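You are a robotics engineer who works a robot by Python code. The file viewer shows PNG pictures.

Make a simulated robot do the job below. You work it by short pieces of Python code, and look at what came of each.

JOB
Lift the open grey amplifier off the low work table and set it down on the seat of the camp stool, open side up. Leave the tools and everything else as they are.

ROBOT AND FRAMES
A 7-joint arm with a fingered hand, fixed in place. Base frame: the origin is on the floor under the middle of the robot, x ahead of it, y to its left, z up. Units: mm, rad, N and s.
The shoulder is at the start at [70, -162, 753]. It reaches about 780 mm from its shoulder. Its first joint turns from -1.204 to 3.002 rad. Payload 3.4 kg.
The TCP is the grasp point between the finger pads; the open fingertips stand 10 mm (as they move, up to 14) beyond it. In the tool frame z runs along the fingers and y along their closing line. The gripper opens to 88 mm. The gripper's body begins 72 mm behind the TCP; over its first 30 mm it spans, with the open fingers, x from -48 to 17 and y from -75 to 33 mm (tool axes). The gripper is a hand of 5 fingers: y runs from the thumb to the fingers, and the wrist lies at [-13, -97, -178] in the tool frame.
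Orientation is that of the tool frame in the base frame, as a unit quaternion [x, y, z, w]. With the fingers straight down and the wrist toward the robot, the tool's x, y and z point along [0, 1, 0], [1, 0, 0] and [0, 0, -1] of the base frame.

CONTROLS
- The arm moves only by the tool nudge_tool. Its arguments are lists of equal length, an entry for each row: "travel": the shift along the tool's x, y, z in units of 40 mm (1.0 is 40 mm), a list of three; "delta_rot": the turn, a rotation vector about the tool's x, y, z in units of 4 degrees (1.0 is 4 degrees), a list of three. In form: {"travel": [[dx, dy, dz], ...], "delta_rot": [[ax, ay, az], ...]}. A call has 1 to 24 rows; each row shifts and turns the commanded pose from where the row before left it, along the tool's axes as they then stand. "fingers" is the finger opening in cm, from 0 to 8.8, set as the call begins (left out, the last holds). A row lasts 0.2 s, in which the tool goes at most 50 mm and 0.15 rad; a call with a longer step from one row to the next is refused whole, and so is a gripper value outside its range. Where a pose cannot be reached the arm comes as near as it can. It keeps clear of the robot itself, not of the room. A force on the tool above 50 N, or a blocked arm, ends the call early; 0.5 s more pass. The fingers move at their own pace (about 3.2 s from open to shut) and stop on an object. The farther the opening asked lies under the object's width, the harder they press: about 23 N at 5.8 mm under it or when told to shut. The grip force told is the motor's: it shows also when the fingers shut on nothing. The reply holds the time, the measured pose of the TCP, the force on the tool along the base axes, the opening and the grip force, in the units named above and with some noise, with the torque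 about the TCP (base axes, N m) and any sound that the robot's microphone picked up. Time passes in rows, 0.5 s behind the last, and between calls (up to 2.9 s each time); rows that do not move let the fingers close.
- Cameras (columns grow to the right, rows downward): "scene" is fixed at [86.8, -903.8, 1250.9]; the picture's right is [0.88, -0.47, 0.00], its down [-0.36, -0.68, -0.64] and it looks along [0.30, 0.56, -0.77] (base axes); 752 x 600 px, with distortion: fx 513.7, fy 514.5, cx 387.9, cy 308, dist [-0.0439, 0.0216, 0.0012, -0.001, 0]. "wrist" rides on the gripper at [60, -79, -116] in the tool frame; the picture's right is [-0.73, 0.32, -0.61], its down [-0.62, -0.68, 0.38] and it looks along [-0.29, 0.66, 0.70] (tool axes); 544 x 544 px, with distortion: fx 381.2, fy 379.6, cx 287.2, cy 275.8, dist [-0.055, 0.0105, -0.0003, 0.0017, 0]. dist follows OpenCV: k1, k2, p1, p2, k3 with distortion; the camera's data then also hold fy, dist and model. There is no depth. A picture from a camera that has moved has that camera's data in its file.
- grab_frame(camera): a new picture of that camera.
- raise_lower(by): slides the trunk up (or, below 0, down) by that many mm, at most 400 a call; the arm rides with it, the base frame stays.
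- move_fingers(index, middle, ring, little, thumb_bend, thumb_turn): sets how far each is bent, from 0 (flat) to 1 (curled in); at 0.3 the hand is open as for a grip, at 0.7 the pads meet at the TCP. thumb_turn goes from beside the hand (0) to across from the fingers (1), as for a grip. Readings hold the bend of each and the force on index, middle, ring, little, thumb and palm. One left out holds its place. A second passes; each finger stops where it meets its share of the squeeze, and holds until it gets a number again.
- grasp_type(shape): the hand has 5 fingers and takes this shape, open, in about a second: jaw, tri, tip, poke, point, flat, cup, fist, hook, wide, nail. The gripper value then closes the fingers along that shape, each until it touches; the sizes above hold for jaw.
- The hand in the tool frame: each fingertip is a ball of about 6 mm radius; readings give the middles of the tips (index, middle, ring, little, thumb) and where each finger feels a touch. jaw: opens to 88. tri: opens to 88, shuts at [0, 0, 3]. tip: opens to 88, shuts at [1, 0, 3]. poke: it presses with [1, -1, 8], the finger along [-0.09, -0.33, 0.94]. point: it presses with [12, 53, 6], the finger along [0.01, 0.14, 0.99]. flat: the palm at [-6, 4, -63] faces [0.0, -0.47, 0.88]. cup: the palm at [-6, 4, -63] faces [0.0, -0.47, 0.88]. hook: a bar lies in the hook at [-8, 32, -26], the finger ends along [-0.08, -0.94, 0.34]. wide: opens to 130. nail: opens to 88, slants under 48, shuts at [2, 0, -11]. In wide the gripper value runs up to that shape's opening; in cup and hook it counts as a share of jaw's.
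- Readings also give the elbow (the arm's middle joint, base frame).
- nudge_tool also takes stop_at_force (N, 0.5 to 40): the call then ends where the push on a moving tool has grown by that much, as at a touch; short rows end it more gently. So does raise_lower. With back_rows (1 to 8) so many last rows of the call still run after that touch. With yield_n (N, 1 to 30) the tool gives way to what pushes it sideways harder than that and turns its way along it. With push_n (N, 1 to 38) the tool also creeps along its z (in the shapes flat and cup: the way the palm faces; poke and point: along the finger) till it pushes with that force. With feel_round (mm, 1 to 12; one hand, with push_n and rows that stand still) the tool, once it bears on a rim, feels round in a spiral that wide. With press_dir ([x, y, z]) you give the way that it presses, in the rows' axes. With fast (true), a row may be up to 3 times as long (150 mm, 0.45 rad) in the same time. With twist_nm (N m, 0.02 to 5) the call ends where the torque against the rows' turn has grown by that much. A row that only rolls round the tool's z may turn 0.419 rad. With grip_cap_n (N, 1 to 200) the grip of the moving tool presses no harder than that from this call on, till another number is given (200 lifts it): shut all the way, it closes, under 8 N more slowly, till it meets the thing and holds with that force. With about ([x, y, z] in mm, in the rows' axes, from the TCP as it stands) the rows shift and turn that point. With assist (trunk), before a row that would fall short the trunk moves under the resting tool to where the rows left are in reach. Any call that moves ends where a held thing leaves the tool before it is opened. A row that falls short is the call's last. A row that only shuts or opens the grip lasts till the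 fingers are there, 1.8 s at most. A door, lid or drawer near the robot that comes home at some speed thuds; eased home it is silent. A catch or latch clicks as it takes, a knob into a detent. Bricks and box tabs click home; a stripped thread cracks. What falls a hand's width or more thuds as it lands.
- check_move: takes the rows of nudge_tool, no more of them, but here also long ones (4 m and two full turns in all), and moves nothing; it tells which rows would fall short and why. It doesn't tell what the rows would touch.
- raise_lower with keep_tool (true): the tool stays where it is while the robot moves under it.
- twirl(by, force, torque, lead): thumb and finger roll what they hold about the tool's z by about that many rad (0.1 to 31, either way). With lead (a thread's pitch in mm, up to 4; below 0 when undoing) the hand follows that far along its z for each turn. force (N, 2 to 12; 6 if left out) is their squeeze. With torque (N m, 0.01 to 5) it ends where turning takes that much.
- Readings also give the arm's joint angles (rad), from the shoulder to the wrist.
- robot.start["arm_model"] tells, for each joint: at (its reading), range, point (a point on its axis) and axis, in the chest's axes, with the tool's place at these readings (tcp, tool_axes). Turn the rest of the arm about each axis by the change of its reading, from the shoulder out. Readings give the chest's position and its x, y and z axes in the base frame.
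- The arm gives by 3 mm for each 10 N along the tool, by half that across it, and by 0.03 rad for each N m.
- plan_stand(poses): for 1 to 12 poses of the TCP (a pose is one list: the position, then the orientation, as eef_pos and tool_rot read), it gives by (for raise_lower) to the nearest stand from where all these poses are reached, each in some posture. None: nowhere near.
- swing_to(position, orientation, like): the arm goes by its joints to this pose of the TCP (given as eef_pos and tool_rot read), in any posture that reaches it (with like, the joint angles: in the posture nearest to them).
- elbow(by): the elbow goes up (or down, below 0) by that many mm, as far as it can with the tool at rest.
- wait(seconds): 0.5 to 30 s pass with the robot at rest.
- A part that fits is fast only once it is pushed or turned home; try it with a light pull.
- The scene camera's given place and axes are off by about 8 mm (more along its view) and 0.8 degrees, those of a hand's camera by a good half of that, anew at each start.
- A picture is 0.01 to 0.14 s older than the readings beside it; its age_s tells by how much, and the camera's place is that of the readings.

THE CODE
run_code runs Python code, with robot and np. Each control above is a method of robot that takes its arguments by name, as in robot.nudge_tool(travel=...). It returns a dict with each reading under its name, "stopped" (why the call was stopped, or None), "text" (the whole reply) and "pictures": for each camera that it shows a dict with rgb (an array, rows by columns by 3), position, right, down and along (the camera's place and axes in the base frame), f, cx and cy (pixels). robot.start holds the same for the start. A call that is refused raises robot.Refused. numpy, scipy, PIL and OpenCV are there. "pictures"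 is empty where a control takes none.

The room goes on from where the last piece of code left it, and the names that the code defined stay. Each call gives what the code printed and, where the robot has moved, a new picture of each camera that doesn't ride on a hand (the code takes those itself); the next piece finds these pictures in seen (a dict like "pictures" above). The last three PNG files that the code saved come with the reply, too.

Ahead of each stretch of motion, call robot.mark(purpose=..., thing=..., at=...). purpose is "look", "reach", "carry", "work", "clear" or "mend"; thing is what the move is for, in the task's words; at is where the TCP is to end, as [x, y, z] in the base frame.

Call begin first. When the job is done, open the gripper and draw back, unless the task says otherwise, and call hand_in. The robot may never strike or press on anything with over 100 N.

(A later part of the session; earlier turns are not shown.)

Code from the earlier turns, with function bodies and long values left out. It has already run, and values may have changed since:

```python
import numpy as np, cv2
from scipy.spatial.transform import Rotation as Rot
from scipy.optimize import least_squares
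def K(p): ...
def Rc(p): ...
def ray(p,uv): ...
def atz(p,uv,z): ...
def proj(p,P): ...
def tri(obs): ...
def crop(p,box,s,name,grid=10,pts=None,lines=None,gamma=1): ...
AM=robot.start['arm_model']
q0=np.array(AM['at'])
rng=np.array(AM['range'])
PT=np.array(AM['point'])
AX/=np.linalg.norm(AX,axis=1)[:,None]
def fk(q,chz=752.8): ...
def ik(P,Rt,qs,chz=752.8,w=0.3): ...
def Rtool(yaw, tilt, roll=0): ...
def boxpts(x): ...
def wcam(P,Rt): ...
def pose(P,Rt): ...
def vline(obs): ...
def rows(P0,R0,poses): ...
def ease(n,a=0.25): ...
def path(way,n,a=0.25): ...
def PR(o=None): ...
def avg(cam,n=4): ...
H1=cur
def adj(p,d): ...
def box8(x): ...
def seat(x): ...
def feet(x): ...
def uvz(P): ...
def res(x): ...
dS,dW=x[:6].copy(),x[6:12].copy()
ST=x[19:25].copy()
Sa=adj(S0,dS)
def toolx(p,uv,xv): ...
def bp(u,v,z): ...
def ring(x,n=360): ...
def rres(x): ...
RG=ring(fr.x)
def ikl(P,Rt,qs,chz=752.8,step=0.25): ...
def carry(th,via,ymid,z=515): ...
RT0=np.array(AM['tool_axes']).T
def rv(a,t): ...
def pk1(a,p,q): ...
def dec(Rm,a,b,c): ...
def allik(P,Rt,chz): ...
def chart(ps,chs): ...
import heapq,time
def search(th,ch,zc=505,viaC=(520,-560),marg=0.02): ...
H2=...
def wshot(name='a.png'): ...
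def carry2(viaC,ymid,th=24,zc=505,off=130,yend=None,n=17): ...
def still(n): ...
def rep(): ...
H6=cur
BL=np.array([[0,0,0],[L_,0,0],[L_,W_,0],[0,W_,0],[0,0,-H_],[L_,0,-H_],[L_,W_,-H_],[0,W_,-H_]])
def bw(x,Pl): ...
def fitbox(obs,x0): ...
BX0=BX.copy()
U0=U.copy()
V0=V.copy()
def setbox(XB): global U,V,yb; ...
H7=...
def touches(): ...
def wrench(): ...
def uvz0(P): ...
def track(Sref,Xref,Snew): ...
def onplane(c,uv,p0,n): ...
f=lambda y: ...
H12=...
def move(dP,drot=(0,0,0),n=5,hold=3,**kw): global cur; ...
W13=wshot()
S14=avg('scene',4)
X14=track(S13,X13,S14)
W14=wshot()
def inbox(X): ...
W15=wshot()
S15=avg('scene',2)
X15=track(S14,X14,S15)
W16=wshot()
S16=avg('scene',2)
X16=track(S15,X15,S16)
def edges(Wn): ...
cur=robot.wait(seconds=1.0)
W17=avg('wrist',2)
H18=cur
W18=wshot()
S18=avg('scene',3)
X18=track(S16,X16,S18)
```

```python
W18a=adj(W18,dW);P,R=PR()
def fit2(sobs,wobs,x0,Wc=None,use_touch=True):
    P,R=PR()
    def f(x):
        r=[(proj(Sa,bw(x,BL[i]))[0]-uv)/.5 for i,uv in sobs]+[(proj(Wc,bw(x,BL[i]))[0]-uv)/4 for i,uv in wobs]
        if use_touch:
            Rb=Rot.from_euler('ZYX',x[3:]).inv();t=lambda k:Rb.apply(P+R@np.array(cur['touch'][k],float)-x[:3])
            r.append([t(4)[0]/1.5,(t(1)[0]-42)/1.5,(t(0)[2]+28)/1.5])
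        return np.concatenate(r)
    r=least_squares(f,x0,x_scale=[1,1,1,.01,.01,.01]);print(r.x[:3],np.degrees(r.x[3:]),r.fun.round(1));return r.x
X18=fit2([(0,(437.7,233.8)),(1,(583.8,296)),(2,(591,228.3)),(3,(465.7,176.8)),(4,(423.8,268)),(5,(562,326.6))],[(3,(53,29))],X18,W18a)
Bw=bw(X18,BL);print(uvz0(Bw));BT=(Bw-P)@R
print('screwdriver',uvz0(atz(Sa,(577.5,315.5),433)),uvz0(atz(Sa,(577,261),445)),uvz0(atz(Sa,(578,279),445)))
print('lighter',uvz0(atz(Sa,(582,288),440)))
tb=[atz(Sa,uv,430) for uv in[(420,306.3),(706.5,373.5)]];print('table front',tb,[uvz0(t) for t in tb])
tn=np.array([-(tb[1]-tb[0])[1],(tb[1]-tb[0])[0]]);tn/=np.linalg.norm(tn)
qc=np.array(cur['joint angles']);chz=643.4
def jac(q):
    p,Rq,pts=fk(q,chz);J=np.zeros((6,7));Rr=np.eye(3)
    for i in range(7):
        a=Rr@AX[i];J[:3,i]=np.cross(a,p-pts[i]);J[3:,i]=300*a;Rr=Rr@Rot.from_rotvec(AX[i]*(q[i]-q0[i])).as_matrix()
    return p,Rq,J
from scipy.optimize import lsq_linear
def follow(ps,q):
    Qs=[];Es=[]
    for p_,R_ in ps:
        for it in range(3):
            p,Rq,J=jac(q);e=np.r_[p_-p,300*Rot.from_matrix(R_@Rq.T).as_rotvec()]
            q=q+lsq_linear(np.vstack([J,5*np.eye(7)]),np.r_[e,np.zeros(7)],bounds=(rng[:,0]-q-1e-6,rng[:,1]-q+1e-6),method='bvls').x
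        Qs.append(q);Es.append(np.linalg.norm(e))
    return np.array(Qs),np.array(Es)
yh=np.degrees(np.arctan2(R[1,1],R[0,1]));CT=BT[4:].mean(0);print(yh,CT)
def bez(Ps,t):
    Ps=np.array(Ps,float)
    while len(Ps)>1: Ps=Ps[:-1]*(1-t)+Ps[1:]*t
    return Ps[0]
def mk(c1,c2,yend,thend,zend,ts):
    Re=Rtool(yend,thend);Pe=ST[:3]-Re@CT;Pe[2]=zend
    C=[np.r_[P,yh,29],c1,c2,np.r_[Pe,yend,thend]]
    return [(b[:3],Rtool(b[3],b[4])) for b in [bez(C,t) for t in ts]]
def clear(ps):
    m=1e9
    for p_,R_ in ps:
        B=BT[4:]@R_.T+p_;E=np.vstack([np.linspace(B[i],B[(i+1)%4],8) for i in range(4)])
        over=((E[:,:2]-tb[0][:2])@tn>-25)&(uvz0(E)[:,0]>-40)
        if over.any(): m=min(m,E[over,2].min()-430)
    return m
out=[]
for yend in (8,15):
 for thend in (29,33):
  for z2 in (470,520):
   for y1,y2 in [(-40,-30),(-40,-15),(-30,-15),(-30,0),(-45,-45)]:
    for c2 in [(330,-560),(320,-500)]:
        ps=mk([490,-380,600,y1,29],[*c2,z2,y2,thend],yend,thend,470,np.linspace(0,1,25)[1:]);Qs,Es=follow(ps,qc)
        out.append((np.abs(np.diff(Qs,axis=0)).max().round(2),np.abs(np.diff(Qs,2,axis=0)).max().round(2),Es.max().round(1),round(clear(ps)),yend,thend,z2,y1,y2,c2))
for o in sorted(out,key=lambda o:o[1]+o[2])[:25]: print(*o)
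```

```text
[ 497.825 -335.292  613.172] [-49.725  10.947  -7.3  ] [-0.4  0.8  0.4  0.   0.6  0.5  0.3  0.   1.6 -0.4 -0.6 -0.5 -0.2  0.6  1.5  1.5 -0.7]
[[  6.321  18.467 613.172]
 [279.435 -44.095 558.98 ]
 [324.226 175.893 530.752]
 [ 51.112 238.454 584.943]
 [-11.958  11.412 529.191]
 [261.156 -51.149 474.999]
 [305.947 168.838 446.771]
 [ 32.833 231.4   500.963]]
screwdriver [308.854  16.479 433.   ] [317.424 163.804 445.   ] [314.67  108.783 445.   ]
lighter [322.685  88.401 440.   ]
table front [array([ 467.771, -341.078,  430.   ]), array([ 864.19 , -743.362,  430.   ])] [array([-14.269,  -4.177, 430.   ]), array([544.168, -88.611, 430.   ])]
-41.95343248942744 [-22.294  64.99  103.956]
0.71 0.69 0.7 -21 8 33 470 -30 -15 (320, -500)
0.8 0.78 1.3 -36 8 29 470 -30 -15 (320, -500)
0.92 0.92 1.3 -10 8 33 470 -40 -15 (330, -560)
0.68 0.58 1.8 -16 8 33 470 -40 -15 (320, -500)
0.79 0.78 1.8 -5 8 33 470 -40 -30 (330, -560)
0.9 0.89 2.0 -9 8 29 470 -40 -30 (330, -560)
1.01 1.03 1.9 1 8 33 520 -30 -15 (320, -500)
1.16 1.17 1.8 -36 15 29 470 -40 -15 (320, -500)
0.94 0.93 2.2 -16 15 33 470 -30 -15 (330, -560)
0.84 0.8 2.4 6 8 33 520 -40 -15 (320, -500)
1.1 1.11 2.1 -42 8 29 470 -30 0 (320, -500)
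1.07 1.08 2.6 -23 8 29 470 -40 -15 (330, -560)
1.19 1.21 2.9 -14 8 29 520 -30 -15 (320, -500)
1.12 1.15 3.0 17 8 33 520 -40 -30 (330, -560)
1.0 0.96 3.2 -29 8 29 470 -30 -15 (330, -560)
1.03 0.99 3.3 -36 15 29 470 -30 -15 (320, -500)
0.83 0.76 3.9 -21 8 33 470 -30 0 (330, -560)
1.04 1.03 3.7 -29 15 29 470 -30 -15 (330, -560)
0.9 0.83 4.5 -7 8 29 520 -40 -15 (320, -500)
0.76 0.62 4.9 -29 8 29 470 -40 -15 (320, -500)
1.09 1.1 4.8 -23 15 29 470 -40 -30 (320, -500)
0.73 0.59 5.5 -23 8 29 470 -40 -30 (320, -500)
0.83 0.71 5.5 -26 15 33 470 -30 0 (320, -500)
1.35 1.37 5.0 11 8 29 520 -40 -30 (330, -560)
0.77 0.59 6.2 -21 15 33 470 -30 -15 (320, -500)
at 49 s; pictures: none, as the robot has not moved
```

```python
from scipy.special import comb
def fkv(Q):
    n=len(Q);Rr=Rot.identity(n);t=np.zeros((n,3))
    for i in range(7):
        Ri=rv(AX[i],Q[:,i]-q0[i]);t=t+Rr.apply(PT[i]-Ri.apply(PT[i]));Rr=Rr*Ri
    return Rr.apply(np.array(AM['tcp']))+t+[0.5,-1.1,chz],Rr.as_matrix()@RT0
EB=np.vstack([np.linspace(BT[4+i],BT[4+(i+1)%4],5,endpoint=False) for i in range(4)])
def opt(qs,yend,zend,NB=8,N=40,init=None):
    ts=np.linspace(0,1,N);Bm=np.array([comb(NB,k)*ts**k*(1-ts)**(NB-k) for k in range(NB+1)]).T
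    def Qf(x): return Bm@np.vstack([qs,x.reshape(NB,7)])
    def f(x):
        Q=Qf(x);p,Rq=fkv(Q);tilt=np.degrees(np.arcsin(Rq[:,2,1]));roll=np.degrees(np.arcsin(Rq[:,2,0]));yaw=np.degrees(np.arctan2(Rq[:,1,1],Rq[:,0,1]))
        E=np.einsum('nij,kj->nki',Rq,EB)+p[:,None]
        dfront=(E[...,:2]-tb[0][:2])@tn;uu=(E[...,:2]-BX0[:2])@U0[:2]
        need=np.interp(ts,[0,.08,1],[445,470,470])[:,None]
        pen=np.maximum(0,np.minimum(np.minimum(dfront+50,uu+60),need-E[...,2])).max(1)
        c=p[-1]+Rq[-1]@CT;mg=np.interp(ts,[0,.15,1],[0.02,.1,.1])[:,None]
        return np.concatenate([60*np.diff(Q,axis=0).ravel(),300*np.diff(Q,2,axis=0).ravel(),0.1*np.diff(p,axis=0).ravel(),1.0*np.diff(p,2,axis=0).ravel(),2*(tilt-np.interp(ts,[0,.3,1],[tilt[0],31,31])),3*(roll-0.3),pen,
            np.maximum(0,uu.max(1)-308),np.maximum(0,375-E[...,2].min(1)),(c[:2]-ST[:2])*2,[(yaw[-1]-yend)*2,(p[-1,2]-zend)*.5],300*np.maximum(0,Q-(rng[:,1]-mg)).ravel(),300*np.maximum(0,rng[:,0]+mg-Q).ravel()])
    x0=np.linspace(qs,[1.0,2.35,-1.95,1.65,-2.7,-1.0,-2.2],NB+1)[1:].ravel() if init is None else init
    r=least_squares(f,x0,max_nfev=80);return r.x,Qf(r.x)
def show(Q,step=3):
    p,Rq=fkv(Q)
    for i in list(range(0,len(Q),step)): print(i,Q[i].round(2),p[i].round(0),'yaw %.0f tilt %.1f roll %.1f'%(np.degrees(np.arctan2(Rq[i,1,1],Rq[i,0,1])),np.degrees(np.arcsin(Rq[i,2,1])),np.degrees(np.arcsin(Rq[i,2,0]))),(p[i]+Rq[i]@CT).round(0),fk(Q[i],chz)[2][3].round(0))
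t0=time.time();xo,Qo=opt(qc,12,480);print(time.time()-t0);show(Qo)
p_,Rq=fkv(Qo);ps=list(zip(p_,Rq));print('clear',clear(ps[4:]))
Qs,Es=follow(ps[1:],qc);print(np.abs(np.diff(Qs,axis=0)).max(1).round(2),Es.max())
print(robot.check_move(**rows(P,R,ps[1::2]+[(p_[-1]-[0,0,50],Rq[-1]),(p_[-1]-[0,0,105],Rq[-1])]))['text'])
```

```text
1.920623779296875
0 [ 2.25  0.62 -2.5   1.9  -2.33  1.39 -1.02] [ 585. -273.  551.] yaw -42 tilt 29.2 roll 0.2 [ 651. -362.  492.] [ 287. -328.  791.]
3 [ 2.18  0.88 -2.24  2.01 -2.49  1.33 -1.33] [ 578. -265.  572.] yaw -28 tilt 28.7 roll 0.3 [ 662. -334.  512.] [ 254. -387.  752.]
6 [ 2.04  1.12 -1.98  2.14 -2.57  1.22 -1.61] [ 557. -264.  582.] yaw -16 tilt 30.2 roll 0.5 [ 656. -313.  525.] [ 215. -429.  705.]
9 [ 1.83  1.32 -1.74  2.23 -2.57  1.05 -1.83] [ 529. -269.  572.] yaw -5 tilt 30.8 roll 0.2 [ 635. -300.  516.] [ 171. -455.  666.]
12 [ 1.58  1.53 -1.51  2.31 -2.52  0.83 -2.01] [ 491. -284.  559.] yaw 2 tilt 31.5 roll 0.6 [ 602. -301.  504.] [ 111. -470.  646.]
15 [ 1.34  1.76 -1.34  2.37 -2.46  0.57 -2.12] [ 444. -308.  553.] yaw 7 tilt 32.5 roll 0.6 [ 557. -315.  500.] [  40. -471.  658.]
18 [ 1.12  2.01 -1.24  2.41 -2.41  0.27 -2.17] [ 395. -329.  554.] yaw 11 tilt 32.8 roll 0.1 [ 508. -330.  502.] [ -24. -453.  699.]
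21 [ 0.95  2.24 -1.23  2.41 -2.42 -0.04 -2.17] [ 350. -345.  557.] yaw 14 tilt 32.1 roll 0.0 [ 462. -340.  503.] [ -63. -422.  750.]
24 [ 0.83  2.39 -1.3   2.35 -2.48 -0.34 -2.16] [ 311. -359.  558.] yaw 17 tilt 31.6 roll 0.6 [ 422. -347.  503.] [ -78. -393.  789.]
27 [ 0.77  2.46 -1.4   2.25 -2.59 -0.63 -2.15] [ 274. -375.  555.] yaw 23 tilt 31.5 roll 0.8 [ 383. -351.  500.] [ -81. -378.  807.]
30 [ 0.76  2.47 -1.51  2.12 -2.7  -0.88 -2.18] [ 238. -395.  547.] yaw 29 tilt 31.8 roll 0.2 [ 345. -361.  493.] [ -84. -377.  807.]
33 [ 0.79  2.46 -1.63  1.98 -2.76 -1.05 -2.22] [ 202. -425.  536.] yaw 31 tilt 32.2 roll -0.4 [ 309. -389.  483.] [ -90. -379.  798.]
36 [ 0.83  2.47 -1.8   1.83 -2.74 -1.14 -2.25] [ 157. -470.  519.] yaw 22 tilt 31.6 roll 0.4 [ 267. -448.  464.] [-101. -377.  789.]
39 [ 0.9   2.45 -1.99  1.67 -2.69 -1.17 -2.3 ] [ 103. -516.  488.] yaw 12 tilt 29.4 roll 0.2 [ 213. -515.  429.] [-112. -378.  772.]
clear 35.824334305686364
[0.06 0.06 0.06 0.06 0.07 0.08 0.08 0.09 0.1  0.13 0.16 0.2  0.21 0.17 0.14 0.12 0.11 0.1  0.47 1.18 0.71 0.12 0.11 0.1  0.1  0.09 0.09 0.08 0.07 0.07 0.06
 0.05 0.05 0.06 0.07 0.07 0.07 0.06] 12.439825474204223
would fall short: row 11 (row 11: joint 7 at its end (1 is at the shoulder); short by 8.0 mm and 0.017 rad; another posture of the arm reaches the last pose; with assist the robot looks for a place from which the rows are in reach)
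fingertips at the last pose, as now bent (base frame): [[129.0, -506.0, 395.0], [126.0, -521.0, 391.0], [129.0, -534.0, 397.0], [129.0, -547.0, 408.0], [72.0, -523.0, 365.0]]
at 49 s; pictures: scene
```

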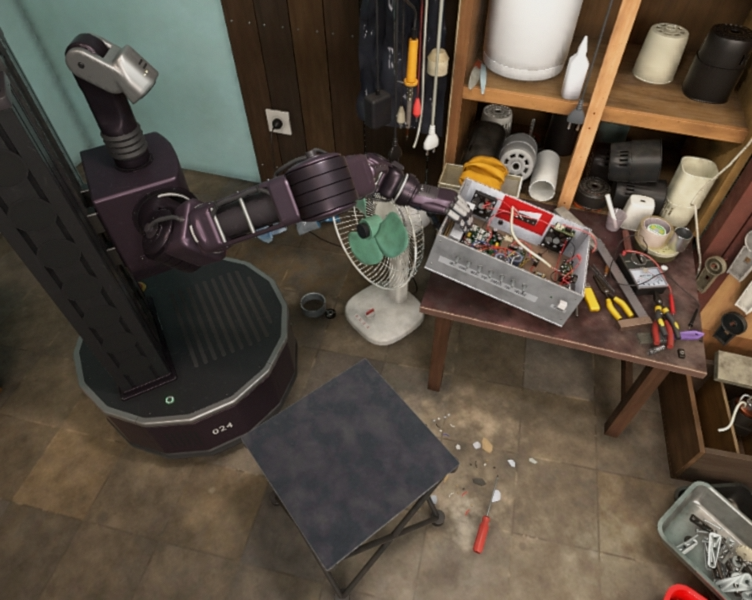

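```python
KK=[np.array([[0,-a[2],a[1]],[a[2],0,-a[0]],[-a[1],a[0],0]]) for a in AX];KK2=[k@k for k in KK];I3=np.eye(3);TCP0=np.array(AM['tcp'])
def jacv(Q,ch):
    n=len(Q);Rr=np.tile(I3,(n,1,1));t=np.zeros((n,3));A=[];Pp=[]
    for i in range(7):
        A.append(Rr@AX[i]);Pp.append(Rr@PT[i]+t);d=Q[:,i]-q0[i]
        Ri=I3+np.sin(d)[:,None,None]*KK[i]+(1-np.cos(d))[:,None,None]*KK2[i]
        t=t+np.einsum('nij,nj->ni',Rr,PT[i]-Ri@PT[i]);Rr=Rr@Ri
    p=Rr@TCP0+t;A=np.stack(A,1);Pp=np.stack(Pp,1)
    J=np.concatenate([np.cross(A,p[:,None]-Pp),300*A],2).transpose(0,2,1)
    return p+[0.5,-1.1,ch],Rr@RT0,J
def Rtv(yaw,tilt):
    R0=np.array([[0,1,0],[1,0,0],[0,0,-1.]])
    return rv([0,0,1],np.radians(yaw)).as_matrix()@R0@rv([1,0,0],-np.radians(tilt)).as_matrix()
def followv(Bz,qs,ch,off):
    n,N,_=Bz.shape;Q=np.tile(qs,(n,1));out=[Q];Es=[]
    for k in range(1,N):
        Rt=Rtv(Bz[:,k,3],Bz[:,k,4])
        for it in range(2):
            p,Rq,J=jacv(Q,ch);D=Rt@Rq.transpose(0,2,1);e=np.c_[Bz[:,k,:3]-off-p,150*np.stack([D[:,2,1]-D[:,1,2],D[:,0,2]-D[:,2,0],D[:,1,0]-D[:,0,1]],1)]
            fix=np.zeros((n,7));free=np.ones((n,7))
            for rep_ in range(3):
                Jf=J*free[:,None];ee=e-np.einsum('nij,nj->ni',J,fix)
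                dq=fix+np.einsum('nji,nj->ni',Jf,np.linalg.solve(Jf@Jf.transpose(0,2,1)+25*np.eye(6),ee[...,None])[...,0])
                cl=np.clip(Q+dq,rng[:,0],rng[:,1])-Q;hit=np.abs(cl-dq)>1e-9
                if not hit.any(): break
                fix=np.where(hit,cl,fix);free=np.where(hit,0,free)
            Q=Q+cl
        out.append(Q);Es.append(np.linalg.norm(e,axis=1))
    return np.stack(out,1),np.stack(Es,1)
def opt2(yend,zend,init,NB=5,N=41,ch=None,first=True,nf=40):
    ch=ch or cur['chest position'][2];P,R=PR();qs=np.array(cur['joint angles']);off=P-jacv(qs[None],ch)[0][0]
    s0=np.r_[P,np.degrees(np.arctan2(R[1,1],R[0,1])),np.degrees(np.arcsin(R[2,1]))]
    ts=np.linspace(0,1,N);Bm=np.array([comb(NB,k)*ts**k*(1-ts)**(NB-k) for k in range(NB+1)]).T
    def Cf(X): return np.concatenate([np.tile(s0,(len(X),1,1)),X.reshape(len(X),NB,5)],1)
    def F(X):
        n=len(X);Bz=Bm@Cf(X);Q,Es=followv(Bz,qs,ch,off);Rq=Rtv(Bz[...,3].ravel(),Bz[...,4].ravel()).reshape(n,N,3,3);p=Bz[...,:3]
        E=np.einsum('anij,kj->anki',Rq,EB)+p[:,:,None];dfront=(E[...,:2]-tb[0][:2])@tn;uu=(E[...,:2]-BX0[:2])@U0[:2];vv=(E[...,:2]-BX0[:2])@V0[:2]
        need=np.interp(ts,[0,.08,1],[445,468,468])[:,None]
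        pen=np.maximum(0,np.minimum(np.minimum(dfront+40,uu+60),need-E[...,2])).max(2);c=p[:,-1]+Rq[:,-1]@CT
        W5=Bz*[1,1,1,4,4]
        L=[20*np.diff(Q,axis=1),250*np.diff(Q,2,axis=1),0.3*np.diff(W5,axis=1),2*np.diff(W5,2,axis=1),5*np.maximum(0,Es-2),0.5*(Bz[...,4]-np.interp(ts,[0,.3,1],[s0[4],33,33])),pen,
           np.maximum(0,uu.max(2)-307),np.maximum(0,vv.max(2)-235),np.maximum(0,380-E[...,2].min(2)),(c[:,:2]-ST[:2])*2,(Bz[:,-1,3]-yend)*2,(p[:,-1,2]-zend)*.3,200*np.maximum(0,Q[:,8:]-(rng[:,1]-.06)),200*np.maximum(0,rng[:,0]+.06-Q[:,8:])]
        return np.concatenate([l.reshape(n,-1) for l in L],1)
    sc=np.tile([1,1,1,.25,.25],NB)
    def Jf(x):
        r=F(np.vstack([x,x+np.diag(sc*.3)]));return ((r[1:]-r[0])/(sc*.3)[:,None]).T
    r=least_squares(lambda x:F(x[None])[0],np.array(init,float).ravel(),jac=Jf,x_scale=sc,max_nfev=nf)
    C=Cf(r.x[None])[0];Q,Es=followv((Bm@C)[None],qs,ch,off);print('cost',r.cost,'maxstep',np.abs(np.diff(Q[0],axis=0)).max(),'err',Es.max())
    return C,Q[0]
t0=time.time()
C1,Q1=opt2(12,470,[[520,-340,590,-38,30],[420,-450,540,-35,33],[330,-500,470,-25,33],[200,-520,460,-5,33],[103,-516,470,12,33]]);print(time.time()-t0);show(Q1,2)
def toposes(C,ts): return [(b[:3],Rtool(b[3],b[4])) for b in [bez(C,t) for t in ts]]
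ps=toposes(C1,np.linspace(0,1,23)[1:]);print(robot.check_move(**rows(P,R,ps+[(ps[-1][0]-[0,0,d],ps[-1][1]) for d in (50,100)]))['text'])
```

```text
cost 1538.0786019411064 maxstep 0.1172044210315262 err 2.219430597116993
1.348464012145996
0 [ 2.25  0.62 -2.5   1.9  -2.33  1.39 -1.02] [ 585. -273.  551.] yaw -42 tilt 29.2 roll 0.2 [ 651. -362.  492.] [ 287. -328.  791.]
2 [ 2.35  0.74 -2.55  2.   -2.4   1.34 -1.07] [ 567. -300.  562.] yaw -39 tilt 29.5 roll 0.0 [ 636. -385.  503.] [ 256. -359.  794.]
4 [ 2.41  0.91 -2.57  2.08 -2.49  1.33 -1.18] [ 548. -328.  568.] yaw -37 tilt 30.2 roll 0.0 [ 622. -410.  511.] [ 223. -395.  779.]
6 [ 2.46  1.08 -2.57  2.13 -2.58  1.32 -1.31] [ 530. -355.  572.] yaw -35 tilt 31.1 roll 0.0 [ 607. -436.  516.] [ 188. -427.  752.]
8 [ 2.51  1.26 -2.57  2.18 -2.65  1.3  -1.46] [ 511. -381.  571.] yaw -34 tilt 32.3 roll 0.0 [ 591. -461.  518.] [ 153. -452.  717.]
10 [ 2.57  1.46 -2.56  2.21 -2.72  1.27 -1.62] [ 492. -406.  568.] yaw -33 tilt 33.6 roll 0.0 [ 574. -485.  517.] [ 117. -467.  674.]
12 [ 2.63  1.67 -2.54  2.24 -2.78  1.24 -1.82] [ 472. -430.  561.] yaw -32 tilt 35.1 roll 0.0 [ 556. -508.  513.] [  83. -471.  620.]
14 [ 2.62  1.87 -2.45  2.26 -2.8   1.18 -2.01] [ 450. -451.  552.] yaw -31 tilt 36.6 roll 0.0 [ 536. -529.  507.] [  52. -463.  570.]
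16 [ 2.56  2.03 -2.35  2.27 -2.81  1.08 -2.15] [ 428. -469.  540.] yaw -31 tilt 38.2 roll 0.0 [ 516. -547.  499.] [  22. -449.  535.]
18 [ 2.48  2.16 -2.26  2.28 -2.8   0.97 -2.25] [ 405. -485.  527.] yaw -30 tilt 39.6 roll -0.0 [ 494. -562.  489.] [  -9. -432.  512.]
20 [ 2.4   2.27 -2.18  2.27 -2.76  0.83 -2.34] [ 380. -498.  514.] yaw -29 tilt 40.7 roll -0.0 [ 472. -574.  478.] [ -40. -414.  500.]
22 [ 2.3   2.36 -2.12  2.25 -2.71  0.69 -2.42] [ 355. -508.  500.] yaw -28 tilt 41.6 roll -0.0 [ 448. -582.  466.] [ -70. -397.  497.]
24 [ 2.19  2.43 -2.07  2.23 -2.64  0.53 -2.48] [ 329. -515.  488.] yaw -26 tilt 42.1 roll -0.0 [ 425. -587.  454.] [-100. -383.  506.]
26 [ 2.05  2.48 -2.03  2.2  -2.55  0.35 -2.54] [ 302. -520.  476.] yaw -24 tilt 42.1 roll -0.0 [ 401. -588.  443.] [-127. -372.  528.]
28 [ 1.87  2.51 -2.    2.15 -2.47  0.15 -2.57] [ 274. -522.  467.] yaw -21 tilt 41.6 roll -0.0 [ 376. -585.  432.] [-150. -367.  564.]
30 [ 1.65  2.51 -2.    2.1  -2.42 -0.08 -2.56] [ 246. -522.  460.] yaw -17 tilt 40.7 roll -0.0 [ 351. -578.  424.] [-162. -366.  612.]
32 [ 1.45  2.5  -2.    2.05 -2.43 -0.32 -2.51] [ 218. -520.  456.] yaw -13 tilt 39.3 roll 0.0 [ 326. -569.  417.] [-163. -367.  659.]
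34 [ 1.29  2.5  -2.01  1.98 -2.49 -0.53 -2.44] [ 189. -518.  456.] yaw -8 tilt 37.5 roll 0.0 [ 299. -556.  413.] [-157. -368.  696.]
36 [ 1.17  2.5  -2.02  1.9  -2.56 -0.72 -2.37] [ 160. -515.  459.] yaw -3 tilt 35.4 roll 0.0 [ 272. -543.  412.] [-149. -368.  722.]
38 [ 1.09  2.5  -2.04  1.81 -2.65 -0.91 -2.33] [ 130. -512.  465.] yaw 3 tilt 33.4 roll 0.0 [ 242. -528.  414.] [-142. -368.  741.]
40 [ 1.03  2.5  -2.04  1.71 -2.73 -1.1  -2.29] [  99. -510.  473.] yaw 9 tilt 31.5 roll 0.0 [ 211. -514.  419.] [-136. -368.  752.]
every row is in reach
fingertips at the last pose, as now bent (base frame): [[127.0, -502.0, 383.0], [124.0, -517.0, 379.0], [126.0, -530.0, 385.0], [125.0, -543.0, 396.0], [71.0, -516.0, 351.0]]
at 49 s; pictures: scene
```

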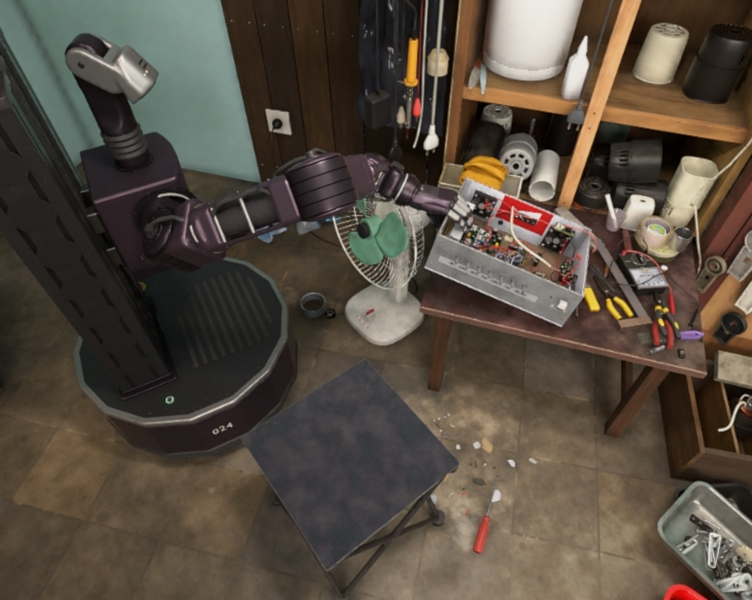

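```python
def s5(H):
    P,R=PR(H);return np.r_[P,np.degrees(np.arctan2(R[1,1],R[0,1])),np.degrees(np.arcsin(R[2,1]))]
for Ha,Hb in [(H12,H18),(H1,H2),(H6,H7)]:
    qs=np.array(Ha['joint angles']);ch=Ha['chest position'][2];off=PR(Ha)[0]-jacv(qs[None],ch)[0][0]
    Q,_=followv(np.linspace(s5(Ha),s5(Hb),15)[None],qs,ch,off);print(qs,'\n pred',Q[0,-1],'\n real',np.array(Hb['joint angles']))
for name,dC in [('less tilt',[[0]*5,[0,0,0,0,0],[0,0,0,0,-3],[0,0,0,0,-10],[0,0,0,0,-3],[0]*5]),('higher',[[0]*5,[0]*5,[0,0,20,0,0],[0,0,30,0,0],[0,0,20,0,0],[0]*5]),('yaw+',[[0]*5,[0]*5,[0,0,0,5,0],[0,0,0,5,0],[0,0,0,5,0],[0,0,0,5,0]])]:
    ps=toposes(C1+np.array(dC),np.linspace(0,1,23)[1:]);print(name,robot.check_move(**rows(P,R,ps+[(ps[-1][0]-[0,0,d],ps[-1][1]) for d in (50,100)]))['text'].split('\n')[0])
print(C1)
ps=toposes(C1,np.linspace(0,.5,11))
for p_,R_ in ps: print(uvz0(BT[6]@R_.T+p_).round(0),uvz0(BT[7]@R_.T+p_).round(0),np.linalg.norm(RG-(p_+R_@[64,-89,-127]),axis=1).min().round(0))
```

```text
[ 2.047  0.59  -2.532  1.869 -2.475  1.389 -0.846] 
 pred [ 2.247  0.617 -2.493  1.887 -2.319  1.38  -1.026] 
 real [ 2.253  0.621 -2.496  1.902 -2.327  1.386 -1.016]
[ 2.428  0.698 -2.559  2.311 -2.089  1.309 -0.934] 
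 pred [ 2.134  0.648 -2.565  2.004 -2.462  1.322 -0.875] 
 real [ 2.133  0.639 -2.56   1.998 -2.45   1.332 -0.881]
[ 2.159  0.632 -2.557  2.044 -2.513  1.428 -0.845] 
 pred [ 2.073  0.607 -2.554  1.868 -2.472  1.308 -0.878] 
 real [ 2.063  0.613 -2.541  1.862 -2.475  1.318 -0.89 ]
less tilt every row is in reach
higher every row is in reach
yaw+ every row is in reach
[[ 588.    -274.5    547.6    -41.953   28.965]
 [ 511.044 -379.13   594.372  -28.521   30.935]
 [ 457.581 -512.636  584.753  -29.585   34.279]
 [ 329.27  -557.863  434.23   -37.735   55.522]
 [ 226.972 -515.388  429.703  -16.643   38.117]
 [ 101.49  -510.595  469.63     9.339   31.51 ]]
[306. 167. 446.] [ 33. 231. 500.] 96.0
[305. 148. 459.] [ 29. 198. 510.] 125.0
[306. 126. 469.] [ 27. 164. 517.] 155.0
[306. 102. 477.] [ 26. 131. 520.] 183.0
[307.  75. 482.] [ 25.  98. 519.] 209.0
[307.  48. 484.] [ 24.  66. 515.] 233.0
[306.  20. 484.] [ 22.  35. 508.] 256.0
[302.  -6. 482.] [ 18.   6. 499.] 278.0
[296. -32. 478.] [ 11. -23. 487.] 300.0
[287. -55. 472.] [  2. -50. 474.] 322.0
[274. -76. 464.] [-11. -75. 460.] 345.0
at 49 s; pictures: scene
```

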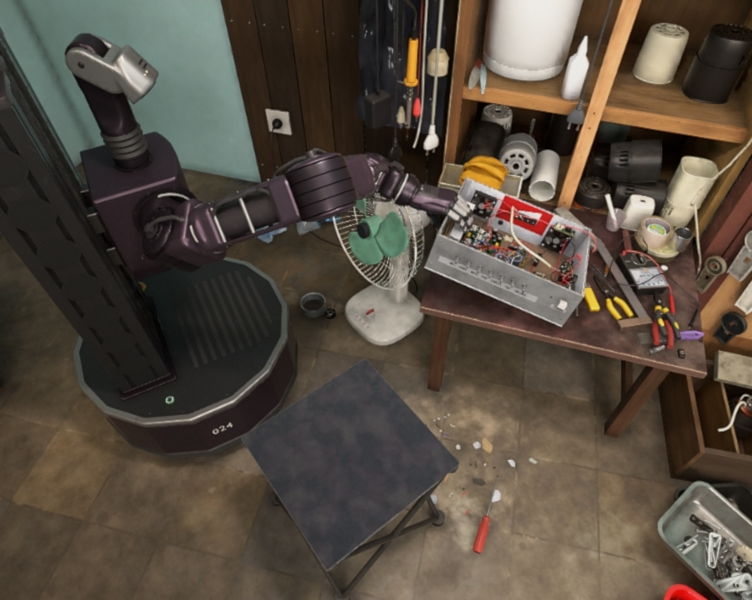

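```python
def opt3(yend,zend,init,NB=5,N=41,first=True,nf=60,tmax=37,tend=34):
    ch=cur['chest position'][2];P,R=PR();qs=np.array(cur['joint angles']);off=P-jacv(qs[None],ch)[0][0];s0=s5(cur)
    ts=np.linspace(0,1,N);Bm=np.array([comb(NB,k)*ts**k*(1-ts)**(NB-k) for k in range(NB+1)]).T
    def Cf(X): return np.concatenate([np.tile(s0,(len(X),1,1)),X.reshape(len(X),NB,5)],1)
    def F(X):
        n=len(X);Bz=Bm@Cf(X);Q,Es=followv(Bz,qs,ch,off);Rq=Rtv(Bz[...,3].ravel(),Bz[...,4].ravel()).reshape(n,N,3,3);p=Bz[...,:3]
        E=np.einsum('anij,kj->anki',Rq,EB)+p[:,:,None];dfront=(E[...,:2]-tb[0][:2])@tn;uu=(E[...,:2]-BX0[:2])@U0[:2];vv=(E[...,:2]-BX0[:2])@V0[:2]
        need=np.interp(ts,[0,.08,1],[445,470,465])[:,None]
        pen=np.maximum(0,np.minimum(np.minimum(dfront+40,uu+60),need-E[...,2])).max(2);c=p[:,-1]+Rq[:,-1]@CT
        W5=Bz*[1,1,1,4,4]
        L=[20*np.diff(Q,axis=1),250*np.diff(Q,2,axis=1),0.3*np.diff(W5,axis=1),2*np.diff(W5,2,axis=1),5*np.maximum(0,Es-2),0.3*(Bz[...,4]-np.interp(ts,[0,.3,1],[s0[4],33,tend])),3*np.maximum(0,Bz[...,4]-tmax),2*pen,
           np.maximum(0,uu.max(2)-np.interp(ts,[0,.1,1],[307,297,297])),np.maximum(0,vv.max(2)-235),np.maximum(0,380-E[...,2].min(2)),(c[:,:2]-ST[:2])*2,(Bz[:,-1,3]-yend)*3,(p[:,-1,2]-zend)*.3,200*np.maximum(0,Q[:,8:]-(rng[:,1]-.05)),200*np.maximum(0,rng[:,0]+[.05,.05,0,.05,.05,.05,.05]-Q[:,8:])]
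        return np.concatenate([l.reshape(n,-1) for l in L],1)
    sc=np.tile([1,1,1,.25,.25],NB)
    def Jf(x):
        r=F(np.vstack([x,x+np.diag(sc*.3)]));return ((r[1:]-r[0])/(sc*.3)[:,None]).T
    r=least_squares(lambda x:F(x[None])[0],np.array(init,float).ravel(),jac=Jf,x_scale=sc,max_nfev=nf)
    C=Cf(r.x[None])[0];Q,Es=followv((Bm@C)[None],qs,ch,off);print('cost',r.cost,'maxstep',np.abs(np.diff(Q[0],axis=0)).max(),'err',Es.max())
    return C,Q[0]
C2,Q2=opt3(12,455,C1[1:]);show(Q2,2)
ps=toposes(C2,np.linspace(0,1,23)[1:]);print(robot.check_move(**rows(P,R,ps+[(ps[-1][0]-[0,0,d],ps[-1][1]) for d in (50,90)]))['text'].split('\n')[0])
for p_,R_ in toposes(C2,np.linspace(0,.6,13)): print(uvz0(BT[6]@R_.T+p_).round(0),uvz0(BT[7]@R_.T+p_).round(0))
```

```text
cost 1399.714757116 maxstep 0.14662729069700392 err 2.538363953616759
0 [ 2.25  0.62 -2.5   1.9  -2.33  1.39 -1.02] [ 585. -273.  551.] yaw -42 tilt 29.2 roll 0.2 [ 651. -362.  492.] [ 287. -328.  791.]
2 [ 2.35  0.74 -2.55  2.02 -2.41  1.35 -1.06] [ 564. -295.  561.] yaw -38 tilt 29.8 roll 0.0 [ 635. -380.  504.] [ 256. -359.  794.]
4 [ 2.42  0.9  -2.57  2.11 -2.5   1.35 -1.16] [ 544. -319.  572.] yaw -36 tilt 31.0 roll 0.0 [ 620. -401.  516.] [ 223. -394.  782.]
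6 [ 2.48  1.06 -2.57  2.18 -2.58  1.36 -1.28] [ 525. -343.  579.] yaw -35 tilt 32.5 roll 0.0 [ 604. -424.  527.] [ 190. -424.  759.]
8 [ 2.54  1.23 -2.57  2.23 -2.65  1.37 -1.41] [ 506. -367.  583.] yaw -34 tilt 33.8 roll 0.0 [ 586. -448.  533.] [ 157. -448.  728.]
10 [ 2.59  1.4  -2.57  2.27 -2.71  1.37 -1.56] [ 487. -391.  583.] yaw -34 tilt 35.1 roll 0.0 [ 568. -473.  535.] [ 125. -464.  688.]
12 [ 2.66  1.6  -2.56  2.3  -2.77  1.36 -1.73] [ 467. -414.  577.] yaw -34 tilt 36.1 roll 0.0 [ 548. -496.  532.] [  94. -471.  639.]
14 [ 2.67  1.8  -2.49  2.32 -2.81  1.32 -1.92] [ 446. -436.  567.] yaw -34 tilt 36.9 roll 0.0 [ 528. -519.  523.] [  66. -467.  586.]
16 [ 2.62  1.97 -2.39  2.34 -2.83  1.26 -2.07] [ 425. -455.  554.] yaw -34 tilt 37.5 roll 0.0 [ 507. -539.  511.] [  37. -455.  546.]
18 [ 2.55  2.11 -2.3   2.34 -2.82  1.16 -2.19] [ 403. -473.  537.] yaw -34 tilt 37.8 roll -0.0 [ 486. -556.  495.] [   7. -439.  517.]
20 [ 2.47  2.23 -2.22  2.33 -2.8   1.04 -2.28] [ 381. -488.  519.] yaw -33 tilt 38.0 roll -0.0 [ 465. -570.  477.] [ -23. -421.  499.]
22 [ 2.38  2.33 -2.16  2.31 -2.75  0.89 -2.37] [ 357. -500.  500.] yaw -32 tilt 38.1 roll -0.0 [ 443. -580.  458.] [ -54. -402.  491.]
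24 [ 2.28  2.42 -2.1   2.28 -2.68  0.74 -2.45] [ 333. -509.  482.] yaw -30 tilt 38.0 roll -0.0 [ 421. -586.  441.] [ -84. -385.  493.]
26 [ 2.15  2.48 -2.06  2.25 -2.59  0.56 -2.53] [ 307. -515.  467.] yaw -27 tilt 38.0 roll -0.0 [ 399. -587.  425.] [-114. -372.  507.]
28 [ 1.99  2.52 -2.03  2.2  -2.48  0.35 -2.61] [ 281. -518.  455.] yaw -24 tilt 38.0 roll -0.0 [ 377. -585.  413.] [-140. -364.  536.]
30 [ 1.77  2.52 -2.02  2.15 -2.37  0.09 -2.65] [ 254. -518.  447.] yaw -20 tilt 37.9 roll -0.0 [ 354. -579.  405.] [-159. -363.  584.]
32 [ 1.53  2.5  -2.03  2.08 -2.34 -0.2  -2.63] [ 226. -517.  444.] yaw -16 tilt 37.7 roll 0.0 [ 331. -569.  401.] [-163. -367.  642.]
34 [ 1.33  2.49 -2.05  2.01 -2.39 -0.47 -2.55] [ 196. -515.  445.] yaw -10 tilt 37.3 roll 0.0 [ 305. -557.  401.] [-156. -370.  686.]
36 [ 1.19  2.48 -2.07  1.92 -2.48 -0.7  -2.47] [ 166. -512.  449.] yaw -4 tilt 36.7 roll 0.0 [ 278. -542.  405.] [-148. -371.  716.]
38 [ 1.1   2.48 -2.08  1.81 -2.58 -0.92 -2.4 ] [ 133. -510.  457.] yaw 2 tilt 35.4 roll 0.0 [ 247. -527.  410.] [-140. -372.  735.]
40 [ 1.04  2.47 -2.1   1.68 -2.68 -1.14 -2.36] [  98. -510.  465.] yaw 10 tilt 33.4 roll 0.0 [ 211. -513.  413.] [-132. -375.  745.]
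every row is in reach
[306. 167. 446.] [ 33. 231. 500.]
[300. 155. 460.] [ 23. 200. 510.]
[297. 135. 476.] [ 17. 169. 520.]
[297. 110. 490.] [ 15. 138. 527.]
[297.  81. 501.] [ 15. 106. 531.]
[298.  50. 506.] [ 15.  76. 530.]
[297.  19. 505.] [ 14.  46. 524.]
[295. -11. 499.] [ 12.  16. 514.]
[291. -40. 488.] [  7. -12. 500.]
[284. -65. 473.] [ -0. -39. 484.]
[273. -87. 456.] [-11. -65. 465.]
[ 260. -105.  437.] [-25. -89. 447.]
[ 242. -118.  420.] [ -43. -112.  429.]
at 49 s; pictures: scene
```

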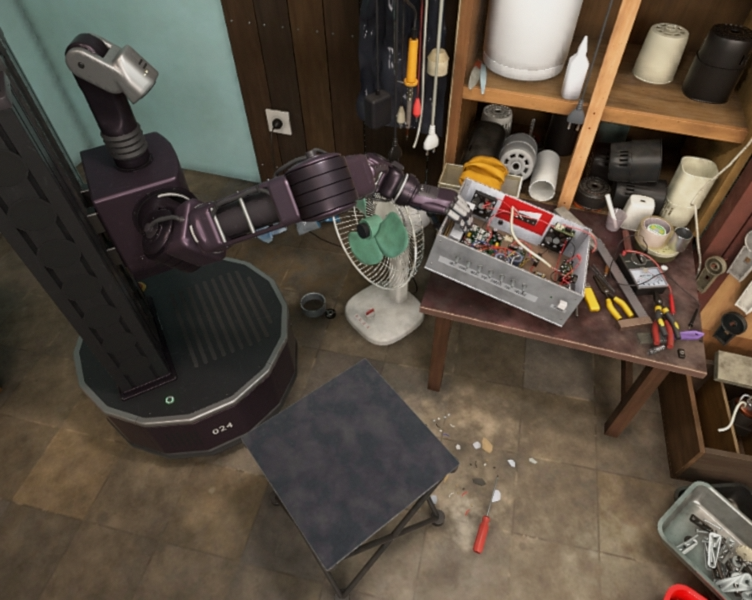

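```python
P,R=PR()
robot.mark(purpose='carry',thing='open grey amplifier',at=[100,-510,385])
ps=toposes(C2,0.48*ease(24,0.25))
cur=robot.nudge_tool(**rows(P,R,ps));print(cur['text']);H19=cur
print(ps[-1][0],s5(cur),Q2[19])
W19=wshot();print(edges(W18),edges(W19))
```

```text
time_s: 54.7
eef_pos: [391.1, -483.2, 524.3]
tool_rot: [0.835, 0.445, 0.154, 0.286]
force: [-0.4, 0.2, -13.0]
wrist_torque: [1.08, 0.87, 0.05]
grip_width: 52.0
finger_force: 23.2
shape: jaw
bend: [0.47, 0.53, 0.53, 0.53, 0.47, 0.99]
finger forces: [3.1, 21.1, 5.5, 0.3, 29.2, 0.0]
fingertips: [[4.8, 30.1, 4.8], [-11.2, 23.2, 5.4], [-23.2, 25.6, -0.5], [-36.0, 26.8, -10.2], [0.9, -38.6, 2.6]]
touch: [[5.1, 25.6, 2.6], [-11.0, 22.1, 1.6], [-21.7, 24.5, -3.0], -, [1.6, -36.4, 5.2]]
joint angles: [2.304, 2.087, -2.143, 2.342, -2.829, 1.065, -2.089]
elbow: [-16.1, -440.0, 534.7]
joints allow a turn about the tool's z of: [0.0, -0.698]
trunk travel left (down, up): [-121.0, 819.0]
chest position: [0.9, -1.8, 635.5]
chest axes: [[1.0, 0.0, -0.001], [0.0, 1.0, 0.0042], [0.001, -0.0042, 1.0]]
[ 392.439 -483.154  522.438] [ 391.1   -483.2    524.3    -33.956   37.895] [ 2.509  2.17  -2.261  2.336 -2.813  1.099 -2.238]
[351.92  438.59  516.436 213.453] [352.386 451.907 525.136 223.018]
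at 55 s; pictures: scene, a.png
```

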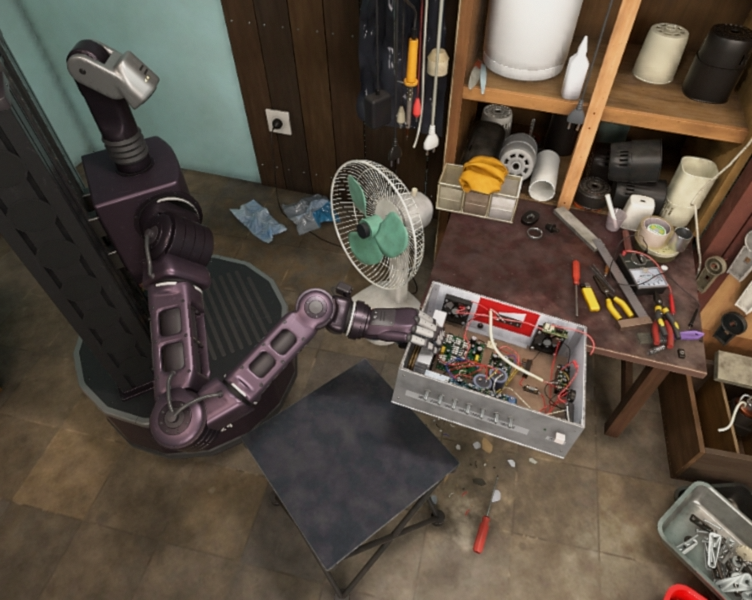

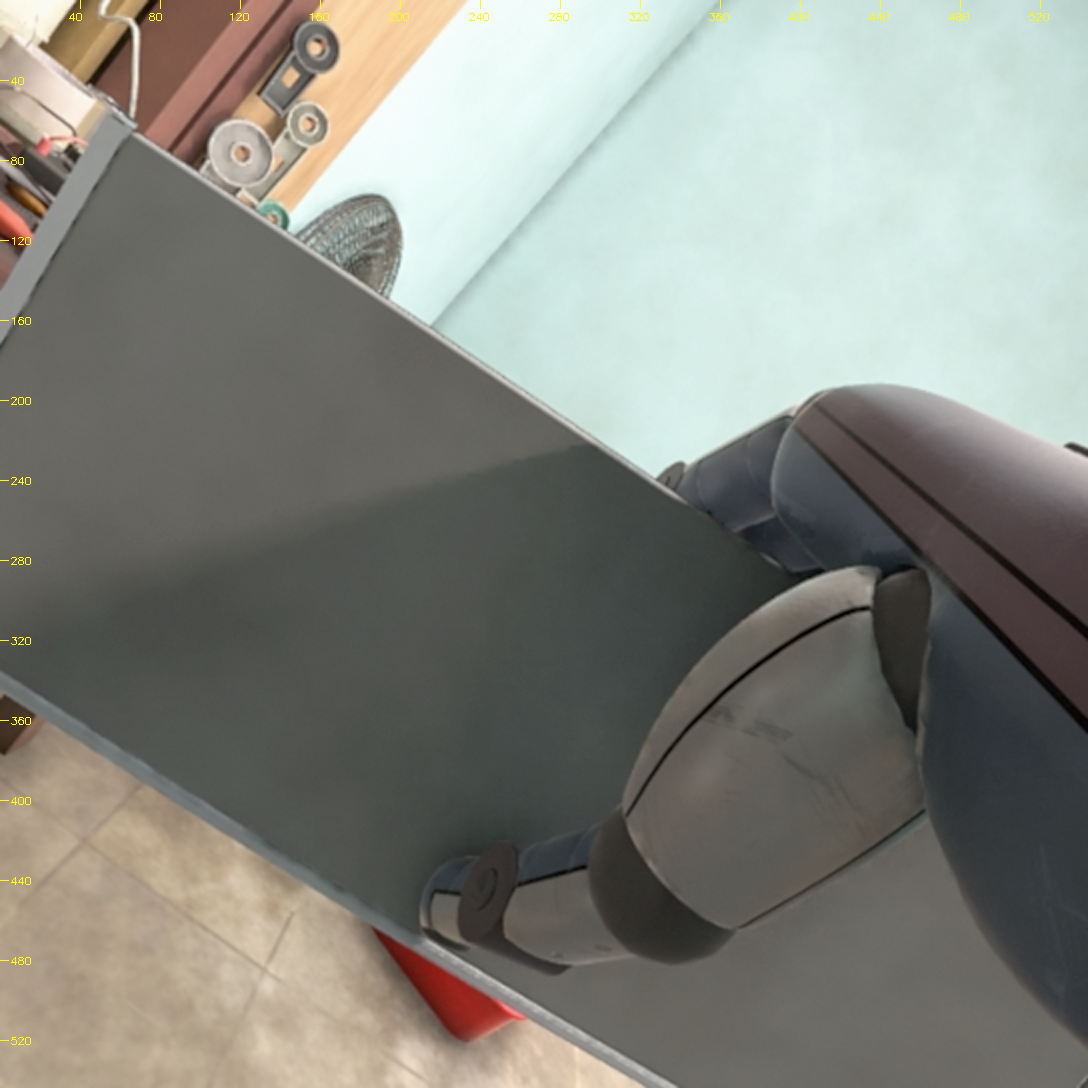

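```python
P,R=PR();P18,R18=PR(H18)
def follow_hand(X,Ha,Hb):
    Pa,Ra=PR(Ha);Pb,Rb=PR(Hb);D=Rb@Ra.T
    return np.r_[Pb+D@(X[:3]-Pa),Rot.from_matrix(D@Rot.from_euler('ZYX',X[3:]).as_matrix()).as_euler('ZYX')]
X19=follow_hand(X18,H18,H19)
S19=seen['scene'];crop(S19,(375,265,605,470),5,'a.png',pts=proj(Sa,bw(X19,BL[:6])))
def split(C,t):
    C=np.array(C,float);o=[C[-1]]
    while len(C)>1: C=C[:-1]*(1-t)+C[1:]*t;o.append(C[-1])
    return np.array(o[::-1])
res_={}
for tm,te in [(38,33),(34,30),(30,28)]:
    C3,Q3=opt3(12,455,split(C2,.48)[1:],N=25,tmax=np.interp(np.linspace(0,1,25),[0,.25,1],[38,tm,tm]),tend=te);show(Q3,3);res_[tm]=C3
    ps=toposes(C3,np.linspace(0,1,23)[1:]);print(robot.check_move(**rows(P,R,ps+[(ps[-1][0]-[0,0,d],ps[-1][1]) for d in (50,90)]))['text'].split('\n')[0])
```

```text
cost 444.53555474592804 maxstep 0.1032451276880239 err 1.4716910182205738
0 [ 2.3   2.09 -2.14  2.34 -2.83  1.06 -2.09] [ 391. -481.  536.] yaw -34 tilt 38.1 roll -0.1 [ 474. -564.  494.] [ -18. -443.  544.]
3 [ 2.2   2.27 -2.07  2.33 -2.77  0.83 -2.23] [ 355. -493.  507.] yaw -30 tilt 38.0 roll -0.0 [ 443. -571.  465.] [ -68. -415.  527.]
6 [ 2.05  2.4  -2.02  2.3  -2.68  0.57 -2.34] [ 320. -500.  484.] yaw -26 tilt 38.0 roll -0.0 [ 414. -570.  442.] [-111. -390.  535.]
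9 [ 1.87  2.48 -2.    2.24 -2.59  0.3  -2.43] [ 286. -503.  467.] yaw -21 tilt 38.0 roll -0.0 [ 385. -566.  425.] [-144. -373.  565.]
12 [ 1.65  2.51 -1.99  2.17 -2.53 -0.   -2.46] [ 251. -505.  457.] yaw -17 tilt 38.0 roll -0.0 [ 355. -559.  415.] [-162. -366.  613.]
15 [ 1.44  2.52 -2.    2.08 -2.54 -0.31 -2.42] [ 216. -506.  453.] yaw -11 tilt 37.7 roll 0.0 [ 324. -550.  411.] [-165. -364.  662.]
18 [ 1.29  2.51 -2.02  1.96 -2.61 -0.6  -2.36] [ 179. -508.  455.] yaw -5 tilt 37.1 roll 0.0 [ 291. -539.  411.] [-159. -364.  698.]
21 [ 1.18  2.51 -2.04  1.81 -2.7  -0.88 -2.29] [ 139. -510.  461.] yaw 3 tilt 35.9 roll 0.0 [ 254. -527.  414.] [-151. -366.  720.]
24 [ 1.13  2.49 -2.06  1.64 -2.8  -1.15 -2.26] [  98. -513.  469.] yaw 11 tilt 34.2 roll 0.0 [ 213. -513.  419.] [-143. -370.  730.]
every row is in reach
cost 518.8619692430816 maxstep 0.10873567299444056 err 1.9522238506844087
0 [ 2.3   2.09 -2.14  2.34 -2.83  1.06 -2.09] [ 391. -481.  536.] yaw -34 tilt 38.1 roll -0.1 [ 474. -564.  494.] [ -18. -443.  544.]
3 [ 2.17  2.27 -2.04  2.34 -2.71  0.84 -2.26] [ 349. -491.  505.] yaw -30 tilt 36.1 roll -0.0 [ 437. -567.  459.] [ -72. -415.  532.]
6 [ 1.99  2.4  -1.96  2.31 -2.55  0.59 -2.41] [ 311. -496.  484.] yaw -25 tilt 34.8 roll -0.0 [ 404. -563.  436.] [-117. -391.  548.]
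9 [ 1.78  2.47 -1.92  2.26 -2.41  0.32 -2.53] [ 276. -498.  472.] yaw -20 tilt 34.2 roll 0.0 [ 373. -558.  423.] [-149. -375.  587.]
12 [ 1.52  2.51 -1.9   2.21 -2.31  0.02 -2.58] [ 243. -499.  468.] yaw -16 tilt 34.2 roll -0.0 [ 345. -552.  418.] [-163. -367.  645.]
15 [ 1.27  2.52 -1.92  2.14 -2.33 -0.3  -2.54] [ 212. -500.  468.] yaw -12 tilt 34.3 roll 0.0 [ 317. -545.  419.] [-158. -365.  703.]
18 [ 1.11  2.51 -1.96  2.02 -2.43 -0.6  -2.46] [ 178. -503.  470.] yaw -6 tilt 34.1 roll 0.0 [ 287. -536.  420.] [-145. -365.  739.]
21 [ 1.02  2.5  -2.01  1.87 -2.56 -0.88 -2.38] [ 140. -507.  473.] yaw 2 tilt 33.4 roll 0.0 [ 253. -526.  422.] [-133. -369.  755.]
24 [ 0.98  2.46 -2.05  1.67 -2.68 -1.16 -2.34] [ 100. -512.  477.] yaw 11 tilt 32.3 roll 0.0 [ 213. -513.  424.] [-124. -376.  757.]
every row is in reach
cost 840.9644101944746 maxstep 0.11431766075157251 err 2.515155556353149
0 [ 2.3   2.09 -2.14  2.34 -2.83  1.06 -2.09] [ 391. -481.  536.] yaw -34 tilt 38.1 roll -0.1 [ 474. -564.  494.] [ -18. -443.  544.]
3 [ 2.14  2.29 -2.02  2.35 -2.66  0.83 -2.29] [ 342. -486.  500.] yaw -29 tilt 34.5 roll -0.0 [ 430. -559.  451.] [ -79. -412.  534.]
6 [ 1.92  2.42 -1.91  2.34 -2.45  0.58 -2.47] [ 299. -486.  484.] yaw -23 tilt 32.3 roll 0.0 [ 392. -549.  431.] [-127. -387.  562.]
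9 [ 1.68  2.48 -1.84  2.3  -2.26  0.33 -2.61] [ 266. -485.  481.] yaw -19 tilt 31.2 roll 0.0 [ 362. -541.  426.] [-156. -373.  612.]
12 [ 1.39  2.51 -1.8   2.26 -2.11  0.04 -2.7 ] [ 240. -487.  483.] yaw -15 tilt 30.7 roll -0.0 [ 339. -537.  427.] [-161. -366.  680.]
15 [ 1.09  2.52 -1.81  2.2  -2.13 -0.29 -2.64] [ 215. -490.  486.] yaw -12 tilt 30.5 roll 0.0 [ 317. -534.  429.] [-142. -365.  746.]
18 [ 0.92  2.52 -1.86  2.1  -2.26 -0.58 -2.53] [ 186. -496.  487.] yaw -6 tilt 30.4 roll 0.0 [ 291. -530.  430.] [-122. -364.  779.]
21 [ 0.84  2.5  -1.94  1.93 -2.43 -0.87 -2.44] [ 148. -503.  487.] yaw 1 tilt 30.1 roll 0.0 [ 256. -523.  430.] [-109. -369.  791.]
24 [ 0.83  2.46 -2.02  1.72 -2.58 -1.17 -2.39] [ 103. -511.  489.] yaw 11 tilt 29.7 roll 0.0 [ 213. -513.  431.] [-103. -377.  786.]
every row is in reach
at 55 s; pictures: scene, a.png
```

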